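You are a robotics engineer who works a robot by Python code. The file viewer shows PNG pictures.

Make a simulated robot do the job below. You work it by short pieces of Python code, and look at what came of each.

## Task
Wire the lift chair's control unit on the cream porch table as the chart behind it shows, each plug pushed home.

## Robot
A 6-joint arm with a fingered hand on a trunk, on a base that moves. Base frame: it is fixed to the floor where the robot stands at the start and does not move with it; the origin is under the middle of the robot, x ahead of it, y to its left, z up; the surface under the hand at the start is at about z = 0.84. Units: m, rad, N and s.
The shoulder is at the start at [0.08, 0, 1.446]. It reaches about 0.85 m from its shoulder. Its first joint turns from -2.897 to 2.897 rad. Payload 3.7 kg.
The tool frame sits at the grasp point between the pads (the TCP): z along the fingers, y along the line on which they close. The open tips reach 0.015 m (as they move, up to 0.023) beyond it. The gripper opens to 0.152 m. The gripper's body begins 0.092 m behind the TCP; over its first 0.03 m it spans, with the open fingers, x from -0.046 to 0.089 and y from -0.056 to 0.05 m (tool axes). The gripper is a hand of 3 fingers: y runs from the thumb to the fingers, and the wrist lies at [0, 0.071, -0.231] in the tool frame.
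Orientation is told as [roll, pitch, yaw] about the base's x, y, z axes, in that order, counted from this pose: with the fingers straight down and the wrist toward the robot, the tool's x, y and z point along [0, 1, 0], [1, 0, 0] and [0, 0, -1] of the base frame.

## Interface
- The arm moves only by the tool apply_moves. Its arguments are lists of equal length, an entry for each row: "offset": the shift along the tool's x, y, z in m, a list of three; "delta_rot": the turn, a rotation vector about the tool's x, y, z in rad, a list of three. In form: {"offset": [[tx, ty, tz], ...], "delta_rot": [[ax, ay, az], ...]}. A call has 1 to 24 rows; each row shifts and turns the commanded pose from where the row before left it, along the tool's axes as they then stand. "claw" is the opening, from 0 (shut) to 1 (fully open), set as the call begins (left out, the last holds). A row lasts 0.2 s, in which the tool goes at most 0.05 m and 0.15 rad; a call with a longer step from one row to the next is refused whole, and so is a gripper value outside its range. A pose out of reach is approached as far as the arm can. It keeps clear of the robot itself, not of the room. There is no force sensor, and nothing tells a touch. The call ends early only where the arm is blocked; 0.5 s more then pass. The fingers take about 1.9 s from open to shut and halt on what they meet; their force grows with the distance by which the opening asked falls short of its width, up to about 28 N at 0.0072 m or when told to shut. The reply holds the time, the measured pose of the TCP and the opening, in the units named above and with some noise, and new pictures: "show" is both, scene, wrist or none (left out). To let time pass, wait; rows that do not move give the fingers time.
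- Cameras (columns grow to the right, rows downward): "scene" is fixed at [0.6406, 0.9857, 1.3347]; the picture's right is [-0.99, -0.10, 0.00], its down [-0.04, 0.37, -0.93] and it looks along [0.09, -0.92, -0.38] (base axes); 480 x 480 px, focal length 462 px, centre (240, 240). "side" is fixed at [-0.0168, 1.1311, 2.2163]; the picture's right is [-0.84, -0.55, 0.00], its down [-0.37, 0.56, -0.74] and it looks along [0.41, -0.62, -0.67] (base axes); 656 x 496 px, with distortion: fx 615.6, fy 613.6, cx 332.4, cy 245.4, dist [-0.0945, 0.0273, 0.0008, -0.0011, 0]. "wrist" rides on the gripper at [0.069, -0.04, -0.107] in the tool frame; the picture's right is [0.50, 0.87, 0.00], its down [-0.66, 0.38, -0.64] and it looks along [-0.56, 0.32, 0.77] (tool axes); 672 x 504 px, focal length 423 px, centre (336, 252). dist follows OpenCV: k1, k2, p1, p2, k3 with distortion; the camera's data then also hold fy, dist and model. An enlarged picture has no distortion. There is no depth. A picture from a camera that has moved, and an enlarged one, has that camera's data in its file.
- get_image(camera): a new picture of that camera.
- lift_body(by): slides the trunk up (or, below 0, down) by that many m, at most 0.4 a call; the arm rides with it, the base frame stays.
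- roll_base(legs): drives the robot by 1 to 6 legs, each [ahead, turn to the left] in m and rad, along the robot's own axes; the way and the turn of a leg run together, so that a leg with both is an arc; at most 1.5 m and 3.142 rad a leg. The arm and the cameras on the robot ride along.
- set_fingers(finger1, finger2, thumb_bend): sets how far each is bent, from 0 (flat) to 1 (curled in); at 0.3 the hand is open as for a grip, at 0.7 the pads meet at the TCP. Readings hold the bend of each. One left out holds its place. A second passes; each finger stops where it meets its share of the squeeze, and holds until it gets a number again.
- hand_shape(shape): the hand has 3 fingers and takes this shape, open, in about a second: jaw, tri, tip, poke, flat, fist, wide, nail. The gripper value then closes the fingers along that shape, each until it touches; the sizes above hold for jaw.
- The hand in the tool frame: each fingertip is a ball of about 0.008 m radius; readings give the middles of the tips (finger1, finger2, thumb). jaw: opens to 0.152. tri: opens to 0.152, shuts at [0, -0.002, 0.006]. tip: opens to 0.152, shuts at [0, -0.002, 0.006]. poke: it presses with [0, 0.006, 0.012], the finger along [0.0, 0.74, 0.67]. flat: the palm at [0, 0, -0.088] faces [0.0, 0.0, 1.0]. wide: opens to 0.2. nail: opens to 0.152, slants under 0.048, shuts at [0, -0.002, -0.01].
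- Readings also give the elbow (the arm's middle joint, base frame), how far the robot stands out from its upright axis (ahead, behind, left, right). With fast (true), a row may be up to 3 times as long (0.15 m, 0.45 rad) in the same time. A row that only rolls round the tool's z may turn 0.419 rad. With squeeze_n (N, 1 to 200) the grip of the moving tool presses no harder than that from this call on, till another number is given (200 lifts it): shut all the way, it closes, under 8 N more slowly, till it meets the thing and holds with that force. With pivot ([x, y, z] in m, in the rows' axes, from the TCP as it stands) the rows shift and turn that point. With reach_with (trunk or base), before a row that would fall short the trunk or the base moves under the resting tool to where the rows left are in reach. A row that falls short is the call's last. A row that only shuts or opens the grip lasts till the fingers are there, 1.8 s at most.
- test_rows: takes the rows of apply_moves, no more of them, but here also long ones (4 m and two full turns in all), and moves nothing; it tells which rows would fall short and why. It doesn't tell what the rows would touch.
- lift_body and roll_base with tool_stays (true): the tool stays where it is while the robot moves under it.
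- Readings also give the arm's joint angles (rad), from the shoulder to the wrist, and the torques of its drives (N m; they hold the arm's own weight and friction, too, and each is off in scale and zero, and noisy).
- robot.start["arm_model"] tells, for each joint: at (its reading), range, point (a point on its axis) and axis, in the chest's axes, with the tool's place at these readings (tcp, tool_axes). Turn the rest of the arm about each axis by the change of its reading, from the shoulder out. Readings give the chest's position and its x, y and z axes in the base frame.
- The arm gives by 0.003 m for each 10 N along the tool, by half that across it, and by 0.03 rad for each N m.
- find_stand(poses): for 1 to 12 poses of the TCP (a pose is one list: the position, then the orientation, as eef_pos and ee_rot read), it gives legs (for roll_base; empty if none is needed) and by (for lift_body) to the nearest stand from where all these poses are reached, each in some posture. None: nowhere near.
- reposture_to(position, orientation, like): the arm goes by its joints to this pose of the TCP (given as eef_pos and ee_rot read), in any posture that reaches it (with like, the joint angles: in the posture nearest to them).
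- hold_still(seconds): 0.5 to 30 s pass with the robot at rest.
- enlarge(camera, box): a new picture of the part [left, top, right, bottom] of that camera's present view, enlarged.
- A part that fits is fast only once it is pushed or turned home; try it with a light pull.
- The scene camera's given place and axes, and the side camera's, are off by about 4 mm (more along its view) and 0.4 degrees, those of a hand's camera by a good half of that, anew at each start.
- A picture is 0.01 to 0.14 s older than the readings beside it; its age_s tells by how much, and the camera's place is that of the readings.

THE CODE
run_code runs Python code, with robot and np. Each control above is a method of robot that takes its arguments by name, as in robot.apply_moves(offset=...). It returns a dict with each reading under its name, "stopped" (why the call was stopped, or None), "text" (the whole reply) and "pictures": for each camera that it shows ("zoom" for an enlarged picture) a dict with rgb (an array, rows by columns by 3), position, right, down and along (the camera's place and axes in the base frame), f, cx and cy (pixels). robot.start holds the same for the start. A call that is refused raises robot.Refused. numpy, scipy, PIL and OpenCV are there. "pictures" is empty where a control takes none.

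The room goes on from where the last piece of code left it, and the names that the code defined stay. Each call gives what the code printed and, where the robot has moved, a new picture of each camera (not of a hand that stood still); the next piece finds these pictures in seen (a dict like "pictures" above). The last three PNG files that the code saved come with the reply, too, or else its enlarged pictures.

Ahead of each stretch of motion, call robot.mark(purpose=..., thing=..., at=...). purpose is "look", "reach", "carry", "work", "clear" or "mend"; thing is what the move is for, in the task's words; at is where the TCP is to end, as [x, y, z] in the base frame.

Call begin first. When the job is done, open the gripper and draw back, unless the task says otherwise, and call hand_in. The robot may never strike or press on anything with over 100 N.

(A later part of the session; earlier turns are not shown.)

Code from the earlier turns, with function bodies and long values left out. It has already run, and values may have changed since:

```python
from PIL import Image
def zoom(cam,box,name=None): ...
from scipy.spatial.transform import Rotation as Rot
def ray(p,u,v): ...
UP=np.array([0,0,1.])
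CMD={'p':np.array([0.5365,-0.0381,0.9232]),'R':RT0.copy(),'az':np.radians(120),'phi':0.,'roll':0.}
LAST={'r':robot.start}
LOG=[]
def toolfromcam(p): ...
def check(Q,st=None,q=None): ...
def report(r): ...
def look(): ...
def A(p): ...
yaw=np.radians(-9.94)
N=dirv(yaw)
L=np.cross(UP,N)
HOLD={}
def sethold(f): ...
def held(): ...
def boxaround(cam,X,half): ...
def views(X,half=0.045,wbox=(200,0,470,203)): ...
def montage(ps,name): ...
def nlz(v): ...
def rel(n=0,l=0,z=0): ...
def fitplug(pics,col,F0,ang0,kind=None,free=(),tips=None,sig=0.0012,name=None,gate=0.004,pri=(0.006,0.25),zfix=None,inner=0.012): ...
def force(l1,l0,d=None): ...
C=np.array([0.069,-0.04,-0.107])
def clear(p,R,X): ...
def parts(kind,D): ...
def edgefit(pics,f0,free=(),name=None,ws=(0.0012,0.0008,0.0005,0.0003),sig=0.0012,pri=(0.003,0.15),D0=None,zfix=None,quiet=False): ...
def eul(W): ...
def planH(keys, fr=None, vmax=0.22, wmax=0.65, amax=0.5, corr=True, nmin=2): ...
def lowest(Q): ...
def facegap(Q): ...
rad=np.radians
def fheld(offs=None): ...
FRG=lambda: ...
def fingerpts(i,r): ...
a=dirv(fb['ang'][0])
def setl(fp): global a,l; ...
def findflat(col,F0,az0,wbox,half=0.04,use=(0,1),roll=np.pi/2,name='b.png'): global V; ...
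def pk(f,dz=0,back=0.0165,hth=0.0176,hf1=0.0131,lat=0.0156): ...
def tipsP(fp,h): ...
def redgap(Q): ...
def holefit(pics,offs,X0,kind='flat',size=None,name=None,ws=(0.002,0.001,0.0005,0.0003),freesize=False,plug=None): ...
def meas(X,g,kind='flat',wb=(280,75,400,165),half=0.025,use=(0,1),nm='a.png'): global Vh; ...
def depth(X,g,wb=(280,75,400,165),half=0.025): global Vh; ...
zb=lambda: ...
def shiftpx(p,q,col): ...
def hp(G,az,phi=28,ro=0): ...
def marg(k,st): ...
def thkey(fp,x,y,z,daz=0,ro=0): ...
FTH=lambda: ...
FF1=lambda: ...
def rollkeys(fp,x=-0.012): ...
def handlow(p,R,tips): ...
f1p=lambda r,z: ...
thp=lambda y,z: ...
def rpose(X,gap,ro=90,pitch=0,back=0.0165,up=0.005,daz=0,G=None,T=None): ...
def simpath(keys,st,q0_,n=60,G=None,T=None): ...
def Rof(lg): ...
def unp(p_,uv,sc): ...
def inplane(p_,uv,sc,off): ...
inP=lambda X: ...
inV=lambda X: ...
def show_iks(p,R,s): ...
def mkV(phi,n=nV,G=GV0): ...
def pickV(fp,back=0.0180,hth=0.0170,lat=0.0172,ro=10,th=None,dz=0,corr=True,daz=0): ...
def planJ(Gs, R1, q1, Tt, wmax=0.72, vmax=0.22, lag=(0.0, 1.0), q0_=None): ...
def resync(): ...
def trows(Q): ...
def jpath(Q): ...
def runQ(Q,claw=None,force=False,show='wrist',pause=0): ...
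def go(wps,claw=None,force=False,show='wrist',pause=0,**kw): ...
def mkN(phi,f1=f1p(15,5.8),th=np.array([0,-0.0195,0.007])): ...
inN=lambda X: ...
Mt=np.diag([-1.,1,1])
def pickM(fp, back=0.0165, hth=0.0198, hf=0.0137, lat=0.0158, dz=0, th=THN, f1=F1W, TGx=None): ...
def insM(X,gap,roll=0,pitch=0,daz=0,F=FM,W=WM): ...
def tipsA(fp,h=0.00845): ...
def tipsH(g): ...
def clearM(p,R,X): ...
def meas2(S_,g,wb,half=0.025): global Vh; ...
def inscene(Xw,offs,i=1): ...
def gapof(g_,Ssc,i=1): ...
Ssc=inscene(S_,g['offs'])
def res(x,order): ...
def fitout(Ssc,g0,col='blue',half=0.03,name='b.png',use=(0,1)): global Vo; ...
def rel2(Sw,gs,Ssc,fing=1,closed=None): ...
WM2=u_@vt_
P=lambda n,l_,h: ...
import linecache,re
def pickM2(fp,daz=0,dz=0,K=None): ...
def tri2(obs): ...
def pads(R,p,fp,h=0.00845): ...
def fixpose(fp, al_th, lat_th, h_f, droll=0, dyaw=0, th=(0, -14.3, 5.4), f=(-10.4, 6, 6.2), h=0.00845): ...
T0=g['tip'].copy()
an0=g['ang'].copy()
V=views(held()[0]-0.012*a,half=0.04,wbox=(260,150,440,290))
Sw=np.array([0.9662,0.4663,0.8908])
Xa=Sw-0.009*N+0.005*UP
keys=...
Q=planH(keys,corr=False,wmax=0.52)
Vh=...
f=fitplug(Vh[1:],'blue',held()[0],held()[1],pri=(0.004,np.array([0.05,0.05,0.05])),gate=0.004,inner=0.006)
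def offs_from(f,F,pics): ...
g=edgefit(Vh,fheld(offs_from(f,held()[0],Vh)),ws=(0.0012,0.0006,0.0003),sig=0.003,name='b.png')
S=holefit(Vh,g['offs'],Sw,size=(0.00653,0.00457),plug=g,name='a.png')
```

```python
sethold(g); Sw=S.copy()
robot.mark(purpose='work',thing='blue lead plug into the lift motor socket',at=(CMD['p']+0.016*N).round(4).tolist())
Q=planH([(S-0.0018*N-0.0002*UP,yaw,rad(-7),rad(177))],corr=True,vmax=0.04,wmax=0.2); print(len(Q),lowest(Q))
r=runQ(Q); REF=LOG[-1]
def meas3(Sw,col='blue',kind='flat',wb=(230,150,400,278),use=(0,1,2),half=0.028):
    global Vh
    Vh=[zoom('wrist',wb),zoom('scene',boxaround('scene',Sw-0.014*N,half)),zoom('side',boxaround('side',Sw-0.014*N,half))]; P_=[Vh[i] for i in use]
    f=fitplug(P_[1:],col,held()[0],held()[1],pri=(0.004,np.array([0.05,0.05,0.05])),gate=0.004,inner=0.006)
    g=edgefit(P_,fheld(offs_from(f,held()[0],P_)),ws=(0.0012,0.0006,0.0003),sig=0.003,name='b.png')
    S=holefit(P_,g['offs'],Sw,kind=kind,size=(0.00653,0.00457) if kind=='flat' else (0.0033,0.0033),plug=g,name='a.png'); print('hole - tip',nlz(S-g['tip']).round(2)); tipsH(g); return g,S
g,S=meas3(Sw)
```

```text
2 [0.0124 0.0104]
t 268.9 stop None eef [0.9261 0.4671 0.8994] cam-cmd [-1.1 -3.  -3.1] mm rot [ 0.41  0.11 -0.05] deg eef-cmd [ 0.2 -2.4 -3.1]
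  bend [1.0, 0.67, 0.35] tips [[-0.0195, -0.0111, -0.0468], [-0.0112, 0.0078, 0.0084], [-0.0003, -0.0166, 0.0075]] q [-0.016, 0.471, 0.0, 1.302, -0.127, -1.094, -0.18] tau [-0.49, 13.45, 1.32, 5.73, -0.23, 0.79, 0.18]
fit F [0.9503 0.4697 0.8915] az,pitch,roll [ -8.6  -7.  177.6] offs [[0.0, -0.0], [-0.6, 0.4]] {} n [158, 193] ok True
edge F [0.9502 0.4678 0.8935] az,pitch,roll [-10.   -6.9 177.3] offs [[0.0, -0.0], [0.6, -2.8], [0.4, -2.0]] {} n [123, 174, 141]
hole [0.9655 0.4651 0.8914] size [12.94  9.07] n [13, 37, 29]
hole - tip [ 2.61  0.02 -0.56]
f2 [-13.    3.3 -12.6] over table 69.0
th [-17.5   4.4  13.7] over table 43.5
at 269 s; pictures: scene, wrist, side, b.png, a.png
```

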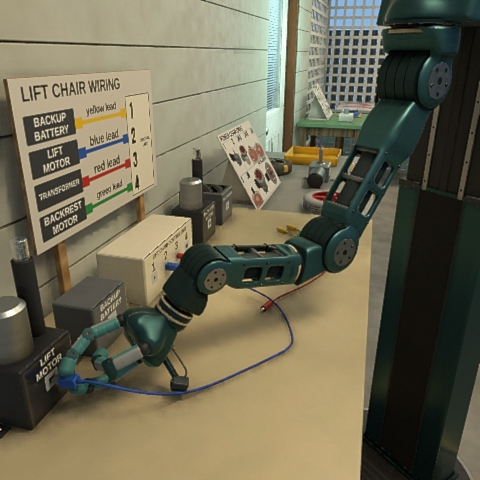

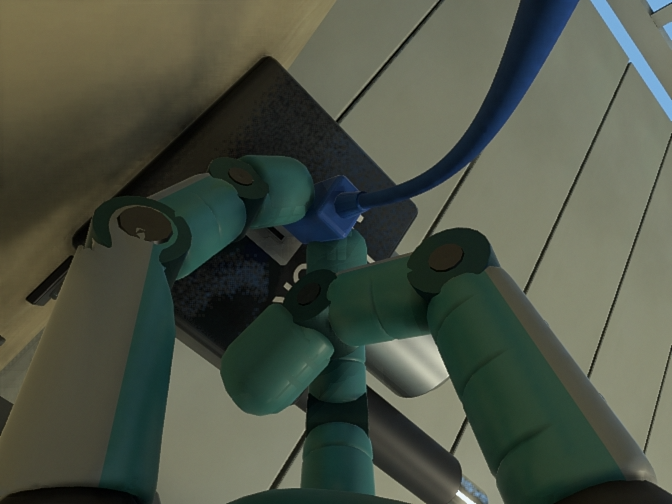

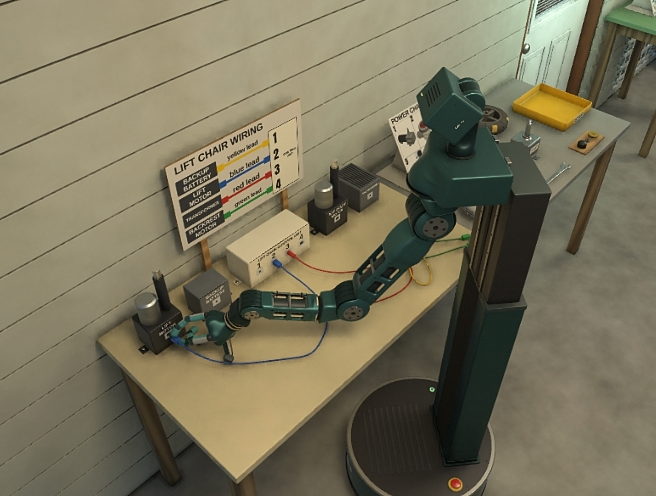

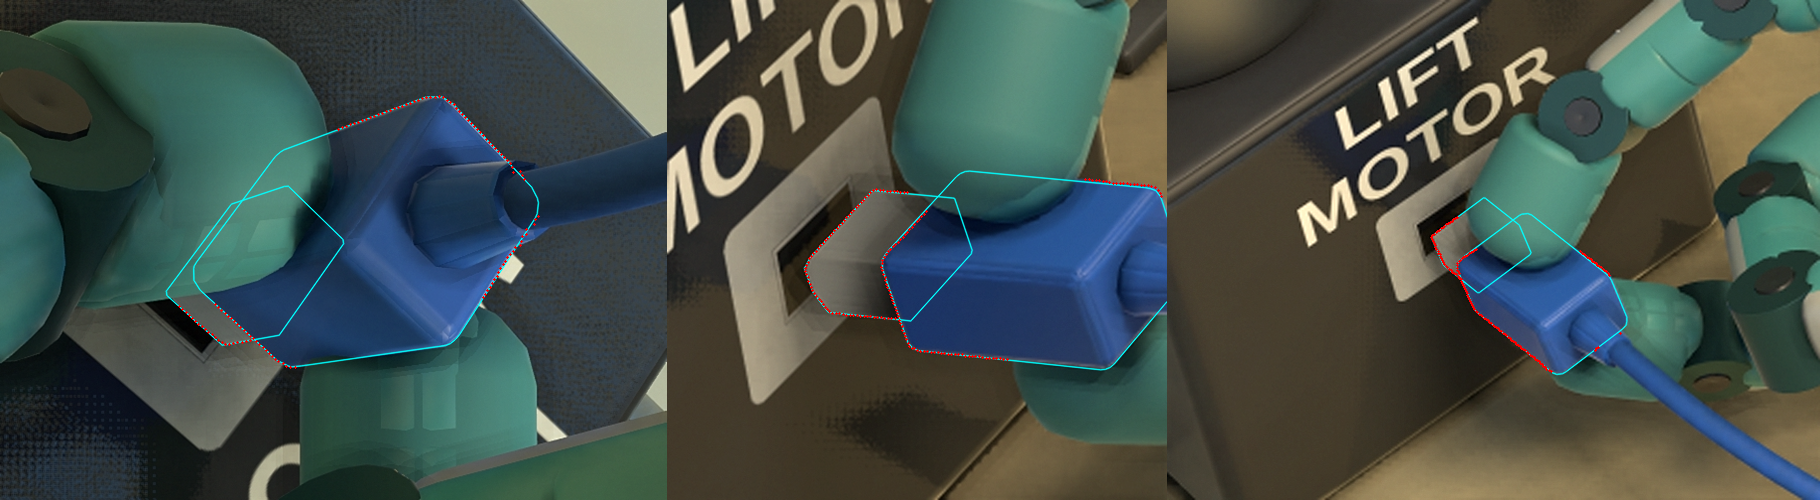

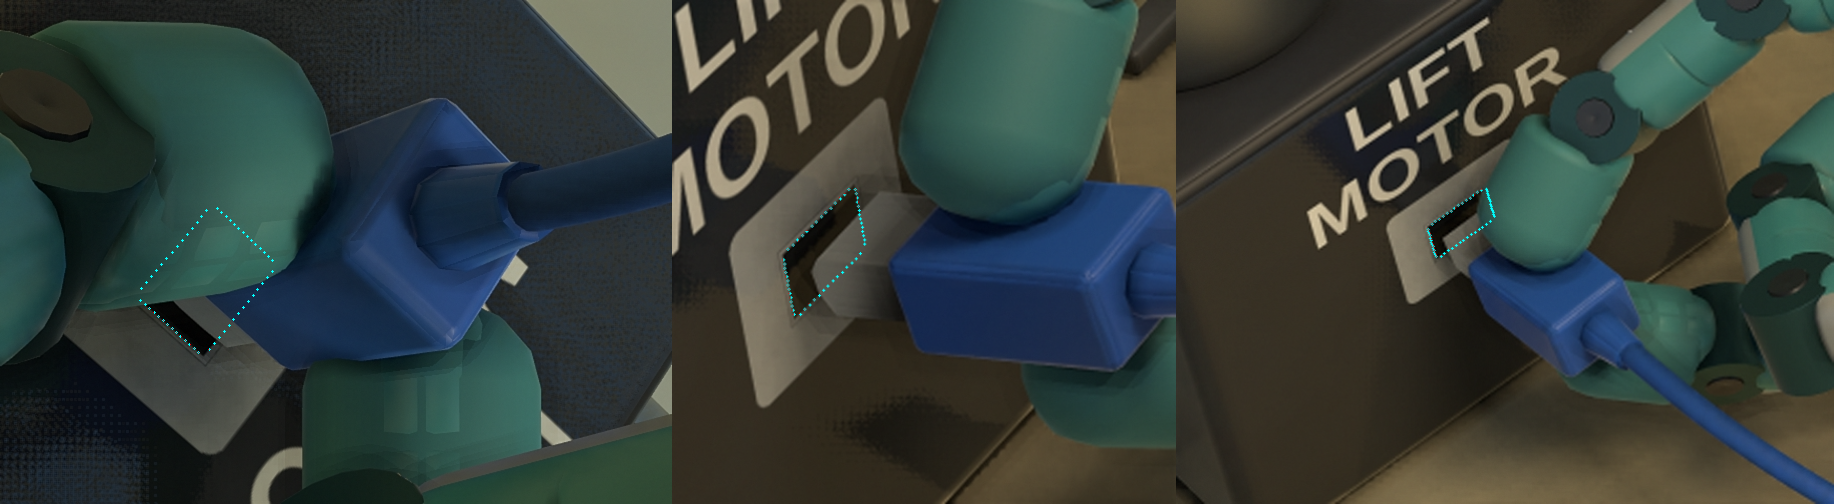

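```python
Sw=S.copy(); gpre=g
r=go([rel(2.0,0,-0.7),rel(10,0,-0.9)],vmax=0.02); force(LOG[-1],REF)
g0=dict(g); g0['F']=Ssc-0.008*N; g0['ang']=g['ang']
gs=fitout(Ssc,g0); rel2(Sw,gs,Ssc)
```

```text
t 269.9 stop None eef [0.9321 0.4669 0.8973] cam-cmd [-4.1 -1.3 -4. ] mm rot [0.17 0.23 0.16] deg eef-cmd [-3.6 -0.9 -4.3]
  bend [1.0, 0.68, 0.35] tips [[-0.0195, -0.0111, -0.0468], [-0.0095, 0.0055, 0.0064], [0.0, -0.0182, 0.0075]] q [-0.003, 0.49, 0.0, 1.264, -0.117, -1.079, -0.195] tau [2.56, 14.81, 1.53, 6.79, -0.54, 1.0, 0.59]
dtau [ 3.05  1.36  1.06 -0.31  0.21  0.41] per N along n [ 0.508  0.262  0.074 -0.123  0.065  0.078] F(n,l,z) [ 1.2 -3.8  2.8] n only 4.4
fit F [0.9559 0.4682 0.8895] az,pitch,roll [-10.5  -4.9 178.6] offs [[0.0, -0.0], [-0.3, 0.2]] {} n [169, 187] ok True
edge F [0.9565 0.4674 0.8885] az,pitch,roll [-10.7  -5.7 179.4] offs [[0.0, -0.0], [-0.0, -0.1]] {} n [185, 139]
gap 9.9 off-axis 0.1
th [-27.8  -4.  -12.8]
finger now [-22.4  -2.6  12.2]
finger closed [-26.5  -2.2   9.1]
plug axis 0 [-9.2 -0.9 -0.7]
plug axis 0.028 [-37.   -0.5   2.1]
plug axis 0.037 [-46.   -0.4   3. ]
at 270 s; pictures: scene, wrist, side, b.png
```

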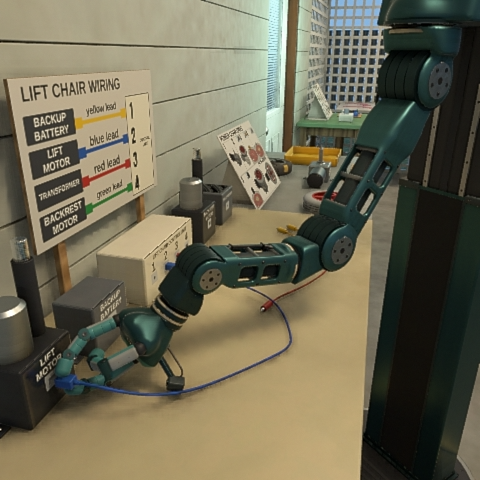

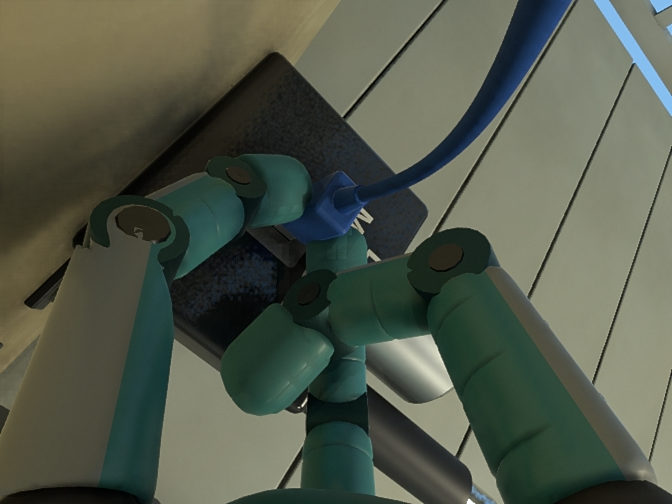

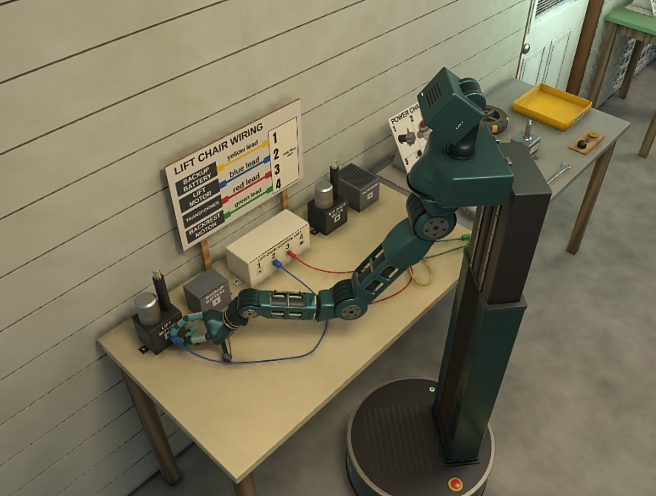

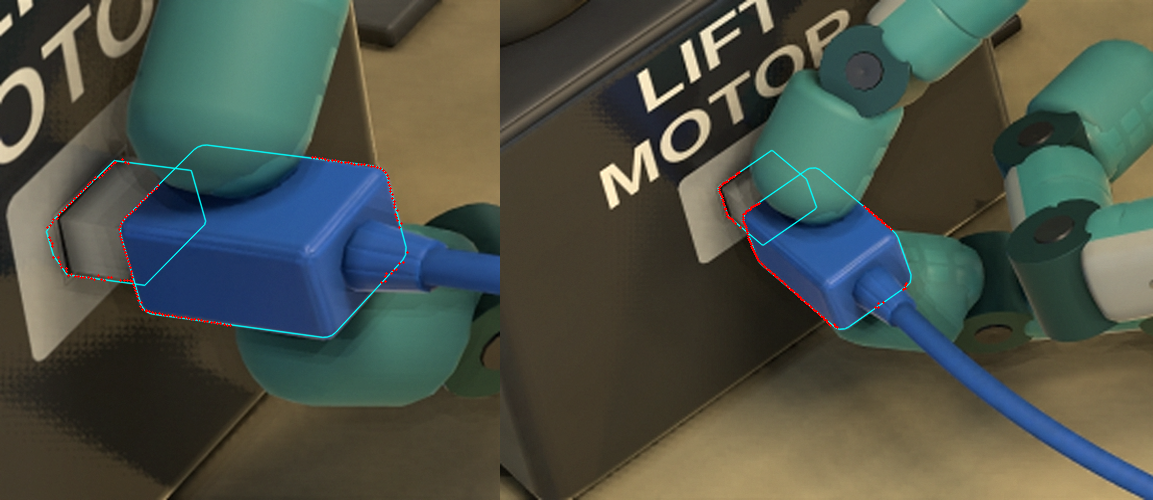

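```python
r=go([rel(6,0,0.6)],vmax=0.02); force(LOG[-1],REF)
g0=dict(gs); g0['F']=gs['F']+0.0015*N
gs=fitout(Ssc,g0); rel2(Sw,gs,Ssc)
```

```text
t 270.8 stop None eef [0.9371 0.4654 0.8984] cam-cmd [-3.  -1.1 -3.7] mm rot [0.39 0.18 0.16] deg eef-cmd [-4.6 -1.4 -3.8]
  bend [1.0, 0.69, 0.35] tips [[-0.0195, -0.0111, -0.0468], [-0.0093, 0.0051, 0.0064], [0.0002, -0.0187, 0.0085]] q [0.007, 0.503, 0.0, 1.243, -0.11, -1.065, -0.204] tau [2.66, 14.75, 1.17, 6.3, -0.63, 0.99, 0.66]
dtau [ 3.15  1.3   0.57 -0.4   0.2   0.48] per N along n [ 0.508  0.263  0.075 -0.12   0.066  0.078] F(n,l,z) [ 3.4 -2.   1.1] n only 4.9
fit F [0.9592 0.4675 0.8896] az,pitch,roll [ -7.9  -3.6 180.6] offs [[0.0, -0.0], [-0.4, 0.4]] {} n [158, 200] ok True
edge F [0.9593 0.4673 0.8893] az,pitch,roll [ -8.4  -4.4 181.1] offs [[0.0, -0.0], [-0.3, 0.3]] {} n [150, 126]
gap 6.7 off-axis 0.4
th [-21.2  -3.3 -12.5]
finger now [-16.4  -2.7  12.8]
finger closed [-20.4  -2.3  10.1]
plug axis 0 [-6.4 -0.4  0.1]
plug axis 0.028 [-34.3  -1.2   2.2]
plug axis 0.037 [-43.3  -1.4   2.9]
at 271 s; pictures: scene, wrist, side, b.png
```

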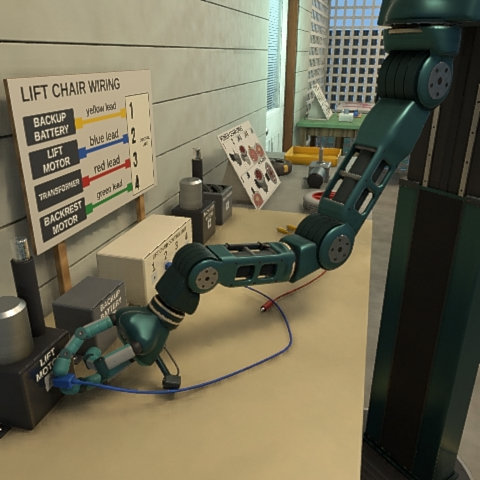

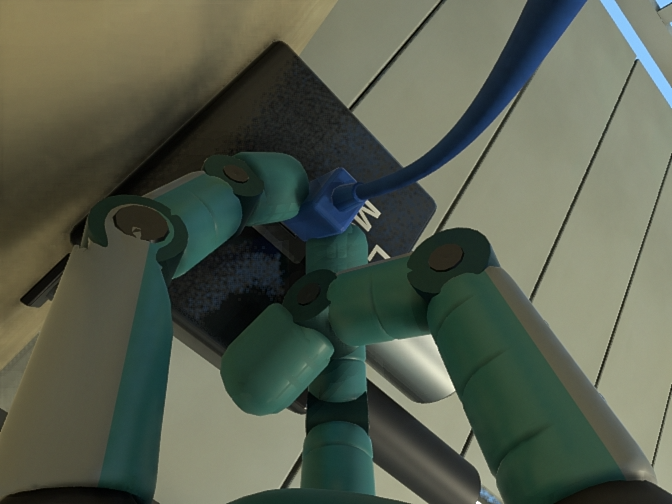

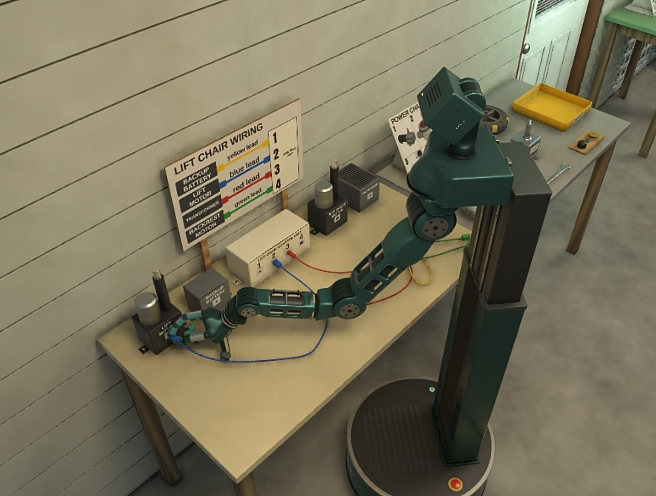

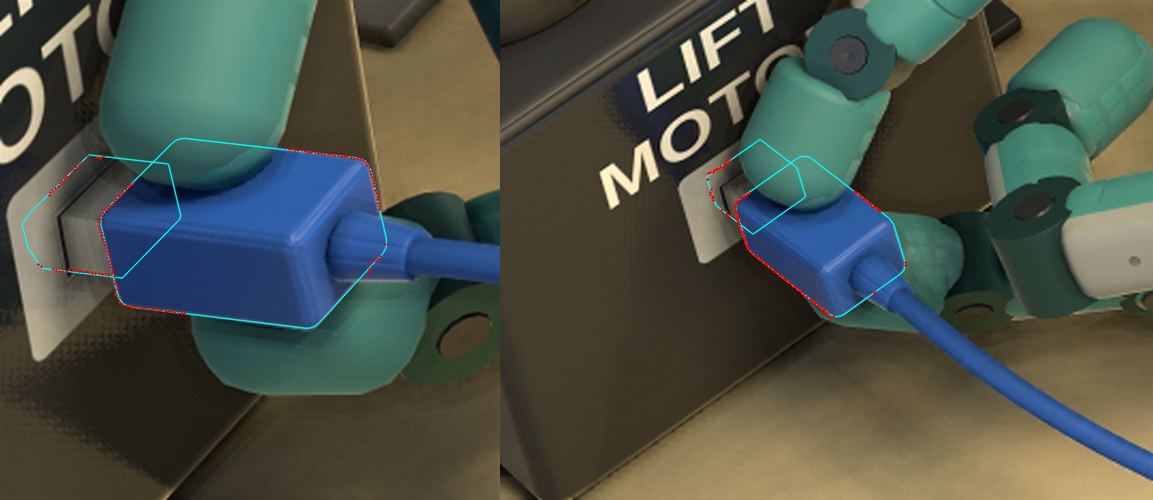

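```python
r=go([rel(2.5,0,0)],vmax=0.02); force(LOG[-1],REF)
gs=fitout(Ssc,gs); rel2(Sw,gs,Ssc)
```

```text
t 271.5 stop None eef [0.9394 0.4657 0.8982] cam-cmd [-4.9 -2.3 -3.5] mm rot [0.31 0.31 0.22] deg eef-cmd [-4.7 -0.6 -4. ]
  bend [1.0, 0.69, 0.35] tips [[-0.0195, -0.0111, -0.0468], [-0.008, 0.0048, 0.0058], [0.0002, -0.0187, 0.0085]] q [0.01, 0.508, 0.0, 1.234, -0.106, -1.063, -0.209] tau [5.45, 16.5, 1.14, 6.62, -0.82, 1.34, 0.87]
dtau [ 5.94  3.05  0.89 -0.59  0.55  0.69] per N along n [ 0.509  0.265  0.077 -0.12   0.067  0.078] F(n,l,z) [ 7.1 -1.2  1.2] n only 8.3
fit F [0.9594 0.4676 0.8895] az,pitch,roll [ -8.3  -4.2 180.9] offs [[0.0, -0.0], [-0.5, 0.4]] {} n [156, 171] ok True
edge F [0.9589 0.4682 0.89  ] az,pitch,roll [ -9.2  -4.8 180.7] offs [[0.0, -0.0], [-0.7, 0.6]] {} n [146, 112]
gap 6.5 off-axis 0.3
th [-19.7  -3.7 -12.5]
finger now [-16.2  -3.   12.3]
finger closed [-18.9  -2.7  10.1]
plug axis 0 [-6.9  0.3  0.7]
plug axis 0.028 [-34.8  -0.    3.1]
plug axis 0.037 [-43.8  -0.1   3.8]
at 271 s; pictures: scene, wrist, side, b.png
```

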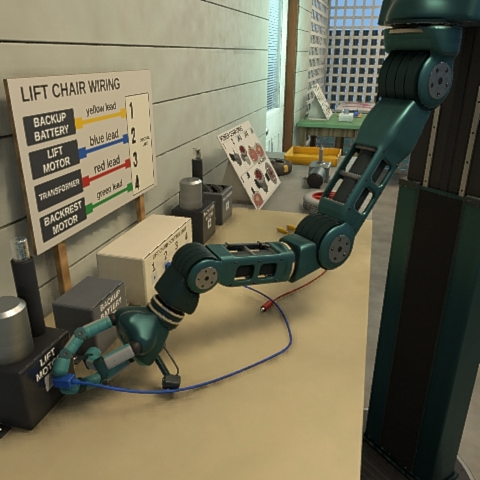

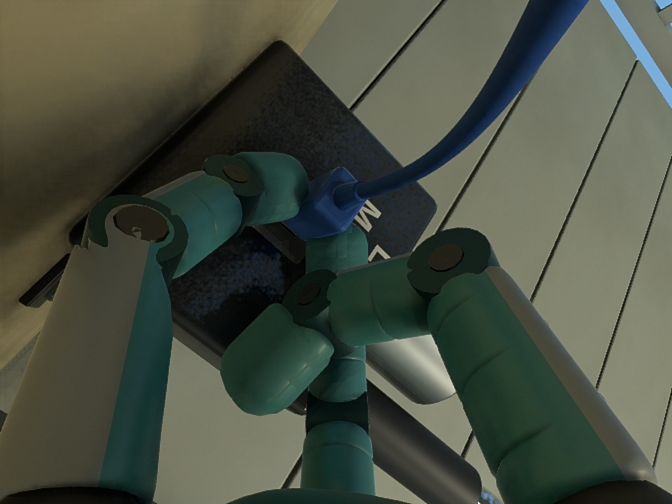

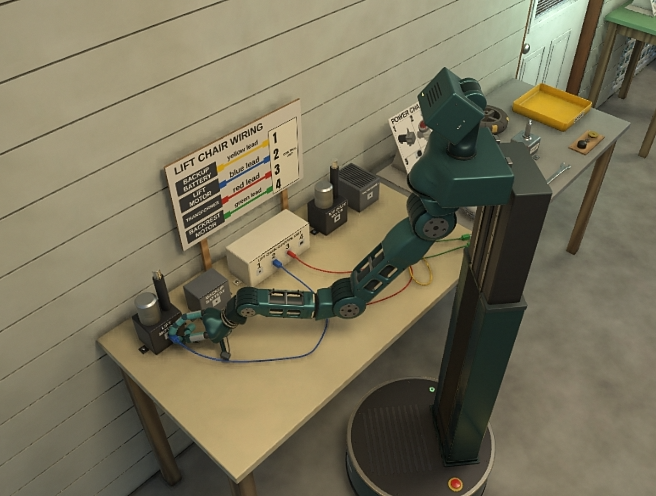

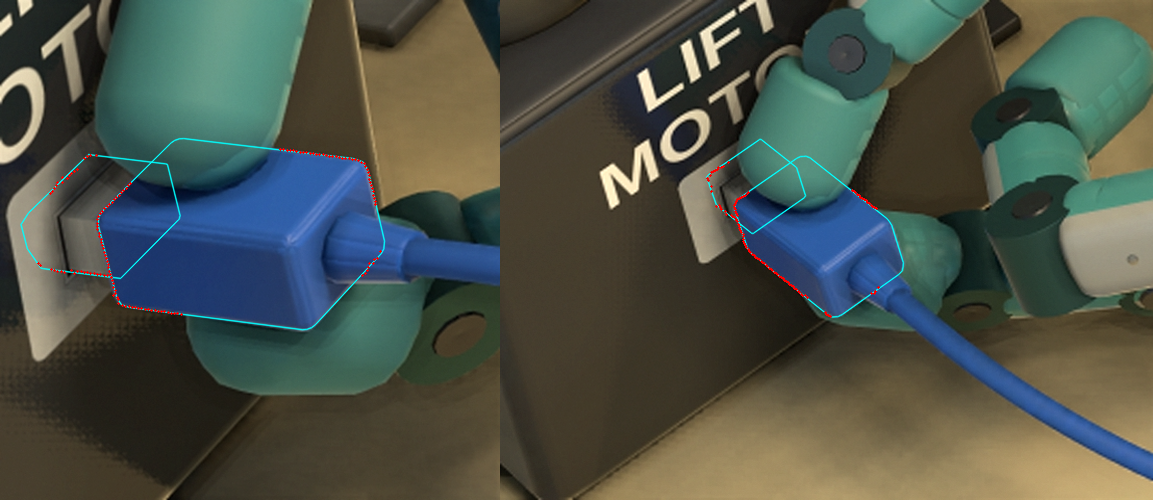

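```python
pm=(LAST['p']+np.array(LAST['r']['eef_pos']))/2
for r_ in (4,9,14,19,24): print(r_,nlz(pm+LAST['R']@Mt@f1p(r_,6)-Sw).round(1))
print(clearM(LAST['p'],LAST['R'],Sw)); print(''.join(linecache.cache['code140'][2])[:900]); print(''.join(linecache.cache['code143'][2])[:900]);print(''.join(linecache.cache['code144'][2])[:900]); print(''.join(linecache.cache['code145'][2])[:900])
```

```text
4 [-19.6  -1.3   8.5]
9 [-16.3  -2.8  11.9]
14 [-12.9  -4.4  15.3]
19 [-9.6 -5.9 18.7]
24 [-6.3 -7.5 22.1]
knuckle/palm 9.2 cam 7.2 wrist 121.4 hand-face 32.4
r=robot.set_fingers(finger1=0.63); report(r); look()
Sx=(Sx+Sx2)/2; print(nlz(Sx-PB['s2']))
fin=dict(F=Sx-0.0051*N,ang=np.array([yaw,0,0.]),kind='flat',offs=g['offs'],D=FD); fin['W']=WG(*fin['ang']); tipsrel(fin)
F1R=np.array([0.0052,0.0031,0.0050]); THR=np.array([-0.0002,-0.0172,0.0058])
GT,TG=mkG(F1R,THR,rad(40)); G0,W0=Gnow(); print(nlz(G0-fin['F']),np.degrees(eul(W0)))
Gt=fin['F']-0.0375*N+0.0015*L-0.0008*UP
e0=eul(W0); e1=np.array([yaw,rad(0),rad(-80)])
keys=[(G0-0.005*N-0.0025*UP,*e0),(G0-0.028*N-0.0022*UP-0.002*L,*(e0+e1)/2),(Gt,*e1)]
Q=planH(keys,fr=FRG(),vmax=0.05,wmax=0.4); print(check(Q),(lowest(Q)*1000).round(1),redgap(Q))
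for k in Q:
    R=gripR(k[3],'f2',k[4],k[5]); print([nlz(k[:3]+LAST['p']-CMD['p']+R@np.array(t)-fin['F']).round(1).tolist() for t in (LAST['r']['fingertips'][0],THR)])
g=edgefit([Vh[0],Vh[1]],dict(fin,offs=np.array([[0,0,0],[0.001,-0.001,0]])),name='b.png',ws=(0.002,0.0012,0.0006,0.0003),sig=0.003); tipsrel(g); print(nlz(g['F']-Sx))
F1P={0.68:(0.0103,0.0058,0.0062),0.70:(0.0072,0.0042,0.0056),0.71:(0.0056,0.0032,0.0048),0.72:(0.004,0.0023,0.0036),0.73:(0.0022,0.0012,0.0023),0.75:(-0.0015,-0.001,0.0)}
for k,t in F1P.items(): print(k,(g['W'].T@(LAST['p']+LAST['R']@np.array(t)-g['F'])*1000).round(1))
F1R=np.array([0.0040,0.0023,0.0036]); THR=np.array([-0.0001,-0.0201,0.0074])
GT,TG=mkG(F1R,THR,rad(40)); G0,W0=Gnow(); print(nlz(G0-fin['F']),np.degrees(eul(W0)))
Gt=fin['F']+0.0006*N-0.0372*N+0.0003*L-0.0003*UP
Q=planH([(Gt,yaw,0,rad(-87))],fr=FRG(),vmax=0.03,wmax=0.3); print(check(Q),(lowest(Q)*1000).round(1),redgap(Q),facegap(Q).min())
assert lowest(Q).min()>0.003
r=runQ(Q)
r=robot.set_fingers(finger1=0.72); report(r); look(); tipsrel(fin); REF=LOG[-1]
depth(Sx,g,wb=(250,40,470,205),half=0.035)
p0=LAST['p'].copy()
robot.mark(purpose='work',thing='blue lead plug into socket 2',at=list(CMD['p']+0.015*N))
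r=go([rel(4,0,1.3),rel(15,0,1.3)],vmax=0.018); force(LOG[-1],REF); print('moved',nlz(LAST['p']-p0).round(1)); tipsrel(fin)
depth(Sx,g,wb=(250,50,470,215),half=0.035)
at 271 s; pictures: none, as the robot has not moved
```

```python
r=go([rel(-5,0,-0.5)],vmax=0.03); force(LOG[-1],REF)
r=robot.set_fingers(finger2=0.655); report(r); look()
gs=fitout(Ssc,gs); rel2(Sw,gs,Ssc)
```

```text
t 272.0 stop None eef [0.9379 0.4642 0.899 ] cam-cmd [-1.6 -0.9 -3.7] mm rot [0.37 0.15 0.01] deg eef-cmd [-1.3 -3.  -2.7]
  bend [1.0, 0.69, 0.35] tips [[-0.0195, -0.0111, -0.0468], [-0.0089, 0.005, 0.005], [0.0002, -0.0187, 0.0085]] q [0.005, 0.501, 0.0, 1.244, -0.112, -1.065, -0.202] tau [0.88, 13.99, 1.07, 6.11, -0.49, 0.75, 0.41]
dtau [ 1.37  0.54  0.38 -0.26 -0.04  0.23] per N along n [ 0.508  0.263  0.076 -0.12   0.066  0.078] F(n,l,z) [ 0.5 -2.6  1.2] n only 2.3
t 273.3 stop None eef [0.9377 0.4658 0.8977] eef-cmd [-1.5 -1.4 -4. ]
  bend [1.0, 0.67, 0.34] tips [[-0.0195, -0.0111, -0.0468], [-0.0117, 0.0071, 0.007], [-0.0004, -0.0205, 0.0075]] q [0.003, 0.503, 0.0, 1.243, -0.115, -1.065, -0.197] tau [-0.54, 14.84, 1.41, 6.5, -0.08, 1.03, 0.17]
cam-cmd [-1.5 -0.4 -3.3] rot [ 0.32  0.02 -0.07]
fit F [0.9589 0.468  0.8901] az,pitch,roll [ -8.6  -3.3 181. ] offs [[0.0, -0.0], [-0.6, 0.7]] {} n [181, 187] ok True
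edge F [0.9588 0.4681 0.8899] az,pitch,roll [ -9.2  -4.8 182.3] offs [[0.0, -0.0], [-0.6, 0.8]] {} n [161, 117]
gap 6.7 off-axis 0.3
th [-21.4  -4.2 -14.2]
finger now [-14.6  -2.3  14.8]
finger closed [-20.7  -1.6   9.7]
plug axis 0 [-7.1  0.2  0.6]
plug axis 0.028 [-35.   -0.1   3. ]
plug axis 0.037 [-43.9  -0.2   3.7]
at 273 s; pictures: scene, wrist, side, b.png
```

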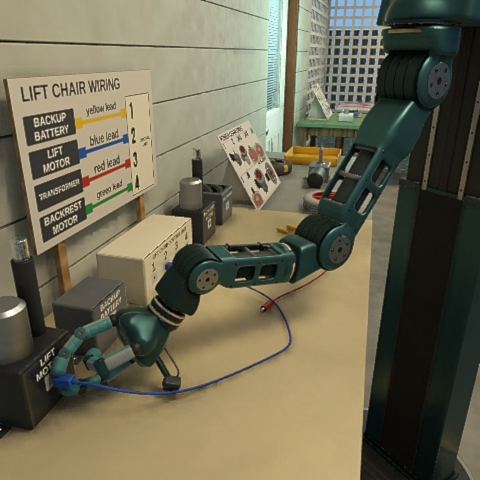

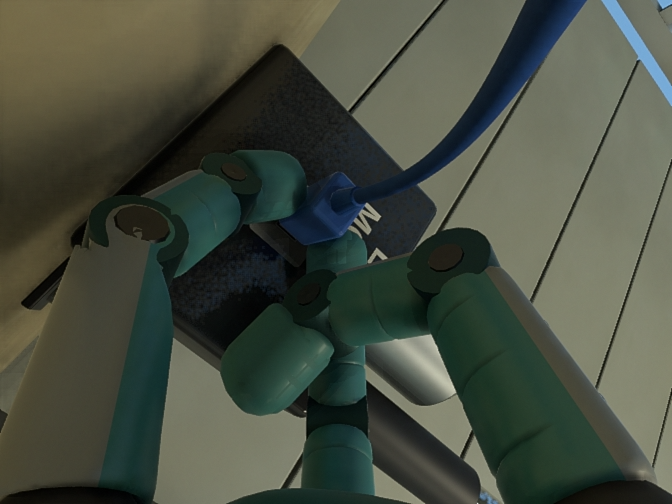

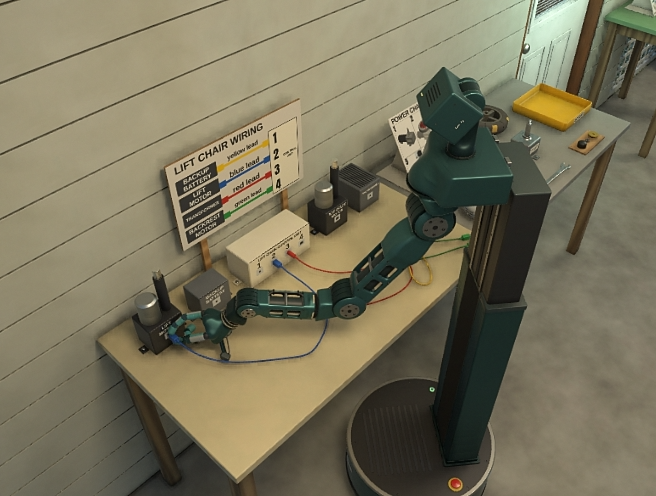

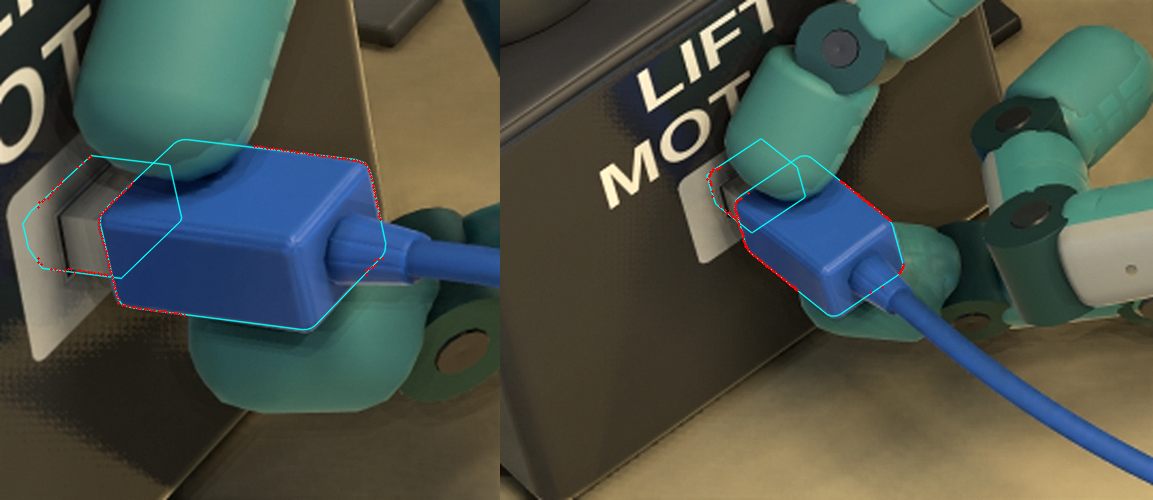

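```python
robot.mark(purpose='work',thing='blue lead plug, regrip behind its body',at=(CMD['p']-0.025*N).round(4).tolist())
r=go([rel(-8,0.5,1.0),rel(-25.5,3.0,2.4)],vmax=0.05)
gs=fitout(Ssc,gs); rel2(Sw,gs,Ssc)
```

```text
t 274.6 stop None eef [0.9137 0.4731 0.9003] cam-cmd [ 0.  -1.4 -4.4] mm rot [ 0.35  0.22 -0.08] deg eef-cmd [-0.9 -1.5 -3.8]
  bend [1.0, 0.66, 0.34] tips [[-0.0195, -0.0111, -0.0468], [-0.0134, 0.0079, 0.0065], [-0.0002, -0.0194, 0.0078]] q [-0.044, 0.456, 0.0, 1.33, -0.147, -1.112, -0.15] tau [-0.81, 12.73, 0.81, 6.49, -0.17, 0.72, 0.21]
fit F [0.9587 0.4674 0.8903] az,pitch,roll [ -2.9  -1.9 179.3] offs [[0.0, -0.0], [-0.8, 0.7]] {} n [148, 156] ok True
edge F [0.958  0.4682 0.8909] az,pitch,roll [ -4.3  -2.8 178.6] offs [[0.0, -0.0], [-1.1, 1.0]] {} n [207, 184]
gap 7.1 off-axis 1.2
th [-45.9  -0.9 -11.4]
finger now [-37.9  -0.7  17.9]
finger closed [-45.1   1.1  11.7]
plug axis 0 [-7.8  0.1  1.7]
plug axis 0.028 [-35.6  -2.6   3.1]
plug axis 0.037 [-44.6  -3.5   3.5]
at 275 s; pictures: scene, wrist, side, b.png
```

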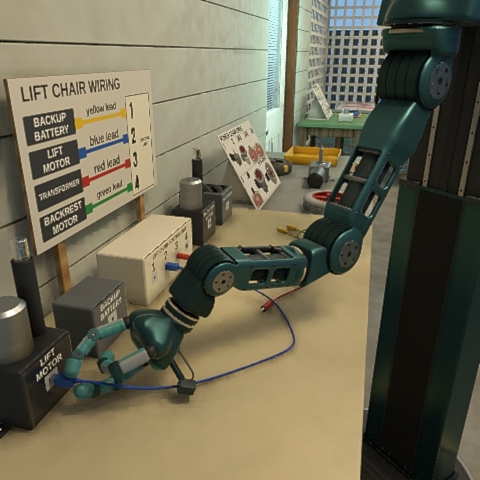

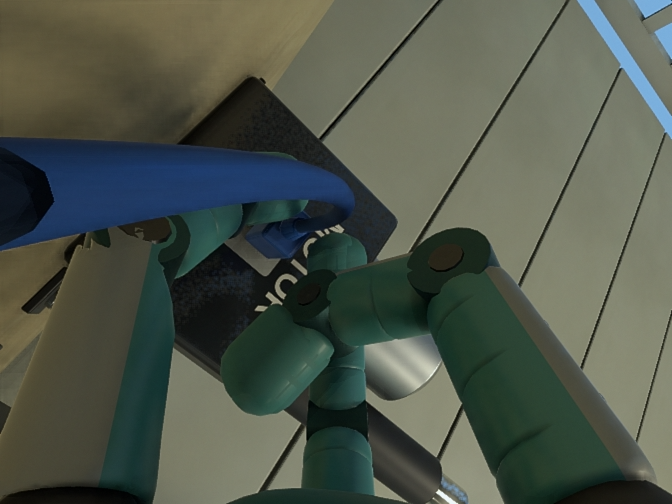

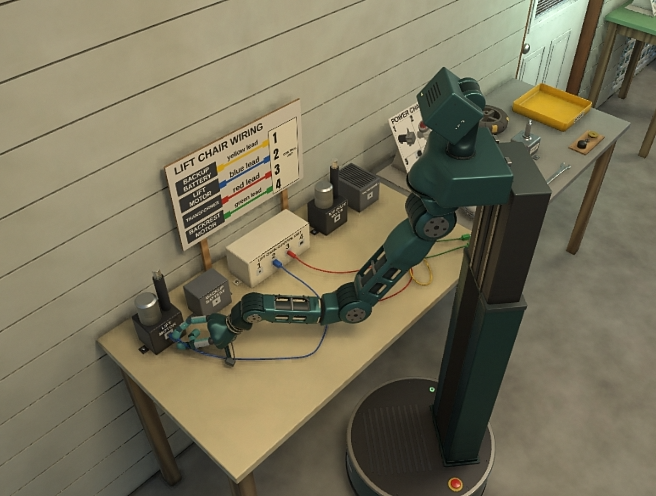

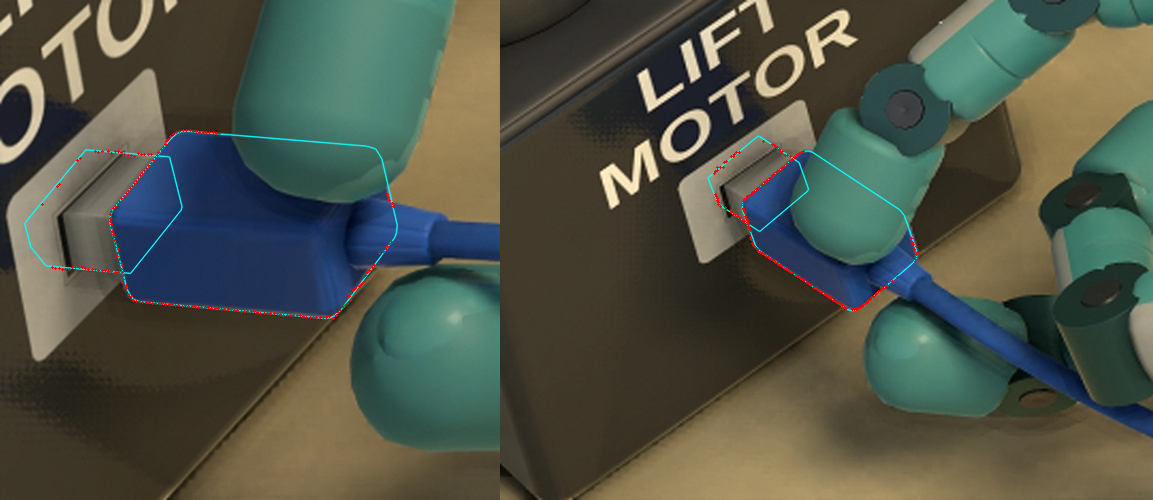

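```python
Cw=LAST['p']+LAST['R']@C
montage([zoom('scene',boxaround('scene',Cw,0.06)),zoom('side',boxaround('side',Cw,0.06)),zoom('wrist',(220,170,400,305))],'a.png')
```

```text
at 275 s; pictures: a.png
```

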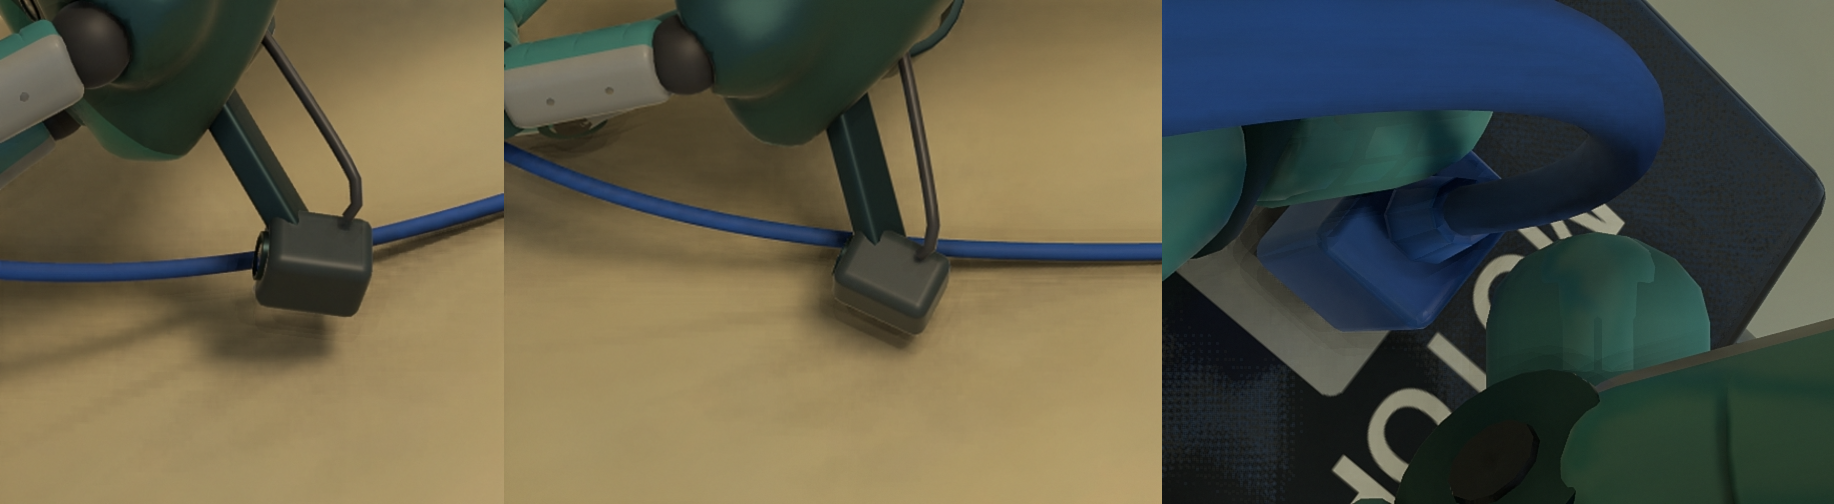

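```python
pw=zoom('wrist',(220,170,400,305)); pA=A(pw); s_=pw['rgb'].shape[0]/504
def onplane(p,u,v,n,X):
    o,d=ray(p,u,v); return o+d*((X+n*N-o)@N)/(d@N)
pt,Rt=toolfromcam(robot.get_image(camera='wrist')['pictures']['wrist'])
g0=dict(F=Sw-0.0072*N-0.0012*L+0.0006*UP,ang=gs['ang'],kind='flat',offs=np.zeros((0,3)))
gw=edgefit([pw],g0,ws=(0.002,0.0012,0.0006,0.0003),name='b.png',pri=(0.002,np.array([0.03,0.03,0.03])))
X=onplane(pA,303*s_,203*s_,-0.046,Sw); print('relief end',nlz(X-Sw).round(1))
for s in (0,0.028,0.037): print(s,nlz(gw['F']-s*gw['W'][:,0]-Sw).round(1))
for t in (LAST['r']['fingertips'][2],Mt@f1p(4,5),LAST['r']['fingertips'][1]): print(nlz(pt+Rt@np.array(t)-Sw).round(1))
```

```text
edge F [0.9636 0.4654 0.8918] az,pitch,roll [ -5.1  -4.2 179.3] offs [[0.0, 0.0]] {} n [121]
relief end [-46.   -6.1   0.3]
0 [-2.  -0.   0.4]
0.028 [-29.8  -2.4   2.4]
0.037 [-38.7  -3.2   3.1]
[-45.5  -0.8 -11.6]
[-46.    1.8  10.1]
[-37.5  -0.5  17.7]
at 275 s; pictures: b.png
```

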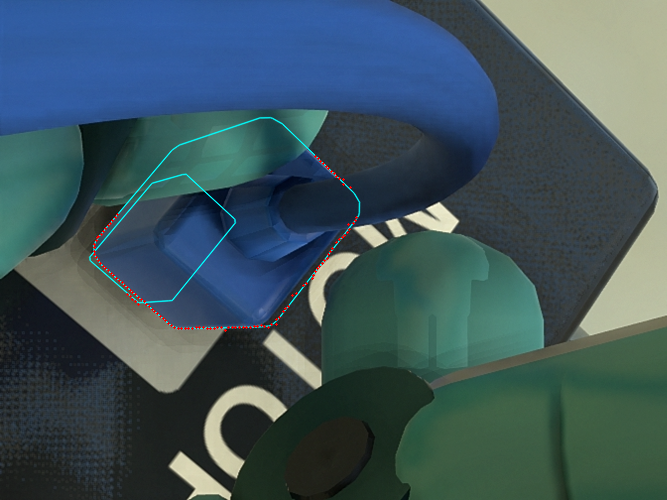

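```python
r=go([rel(0.3,-5.0,0.5)],vmax=0.03)
r=robot.set_fingers(finger2=0.72); report(r); look(); REF2=LOG[-1]
gs=fitout(Ssc,gs); rel2(Sw,gs,Ssc)
Image.fromarray(zoom('wrist',(220,150,420,300))['rgb']).save('a.png')
```

```text
t 275.4 stop None eef [0.9135 0.4676 0.9019] cam-cmd [ 1.2 -1.9 -4.4] mm rot [ 0.27  0.14 -0.04] deg eef-cmd [-0.5 -2.  -2.7]
  bend [1.0, 0.65, 0.34] tips [[-0.0195, -0.0111, -0.0468], [-0.0141, 0.0088, 0.0055], [-0.0002, -0.0194, 0.0078]] q [-0.035, 0.445, 0.0, 1.353, -0.138, -1.122, -0.164] tau [0.11, 12.57, 1.34, 6.82, -0.18, 0.77, 0.17]
t 276.3 stop None eef [0.9135 0.4676 0.9018] eef-cmd [-0.5 -2.  -2.8]
  bend [1.0, 0.72, 0.34] tips [[-0.0195, -0.0111, -0.0468], [-0.0037, 0.002, 0.0031], [-0.0002, -0.0194, 0.0078]] q [-0.035, 0.445, 0.0, 1.353, -0.138, -1.122, -0.164] tau [-0.19, 13.03, 0.52, 6.36, -0.19, 0.77, 0.2]
cam-cmd [ 1.2 -1.8 -4.4] rot [ 0.28  0.15 -0.05]
fit F [0.9587 0.4672 0.8901] az,pitch,roll [ -2.2  -2.3 180.6] offs [[0.0, -0.0], [-0.7, 0.7]] {} n [142, 146] ok True
edge F [0.9572 0.4695 0.8921] az,pitch,roll [ -3.6  -2.9 179.2] offs [[0.0, -0.0], [-1.7, 1.6]] {} n [229, 187]
gap 7.1 off-axis 1.2
th [-44.7  -6.2 -10.3]
finger now [-46.2  -5.2  11.8]
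finger closed [-43.9  -4.2  12.7]
plug axis 0 [-8.8  1.3  2.9]
plug axis 0.028 [-36.6  -1.8   4.3]
plug axis 0.037 [-45.6  -2.8   4.7]
at 276 s; pictures: scene, wrist, side, b.png, a.png
```

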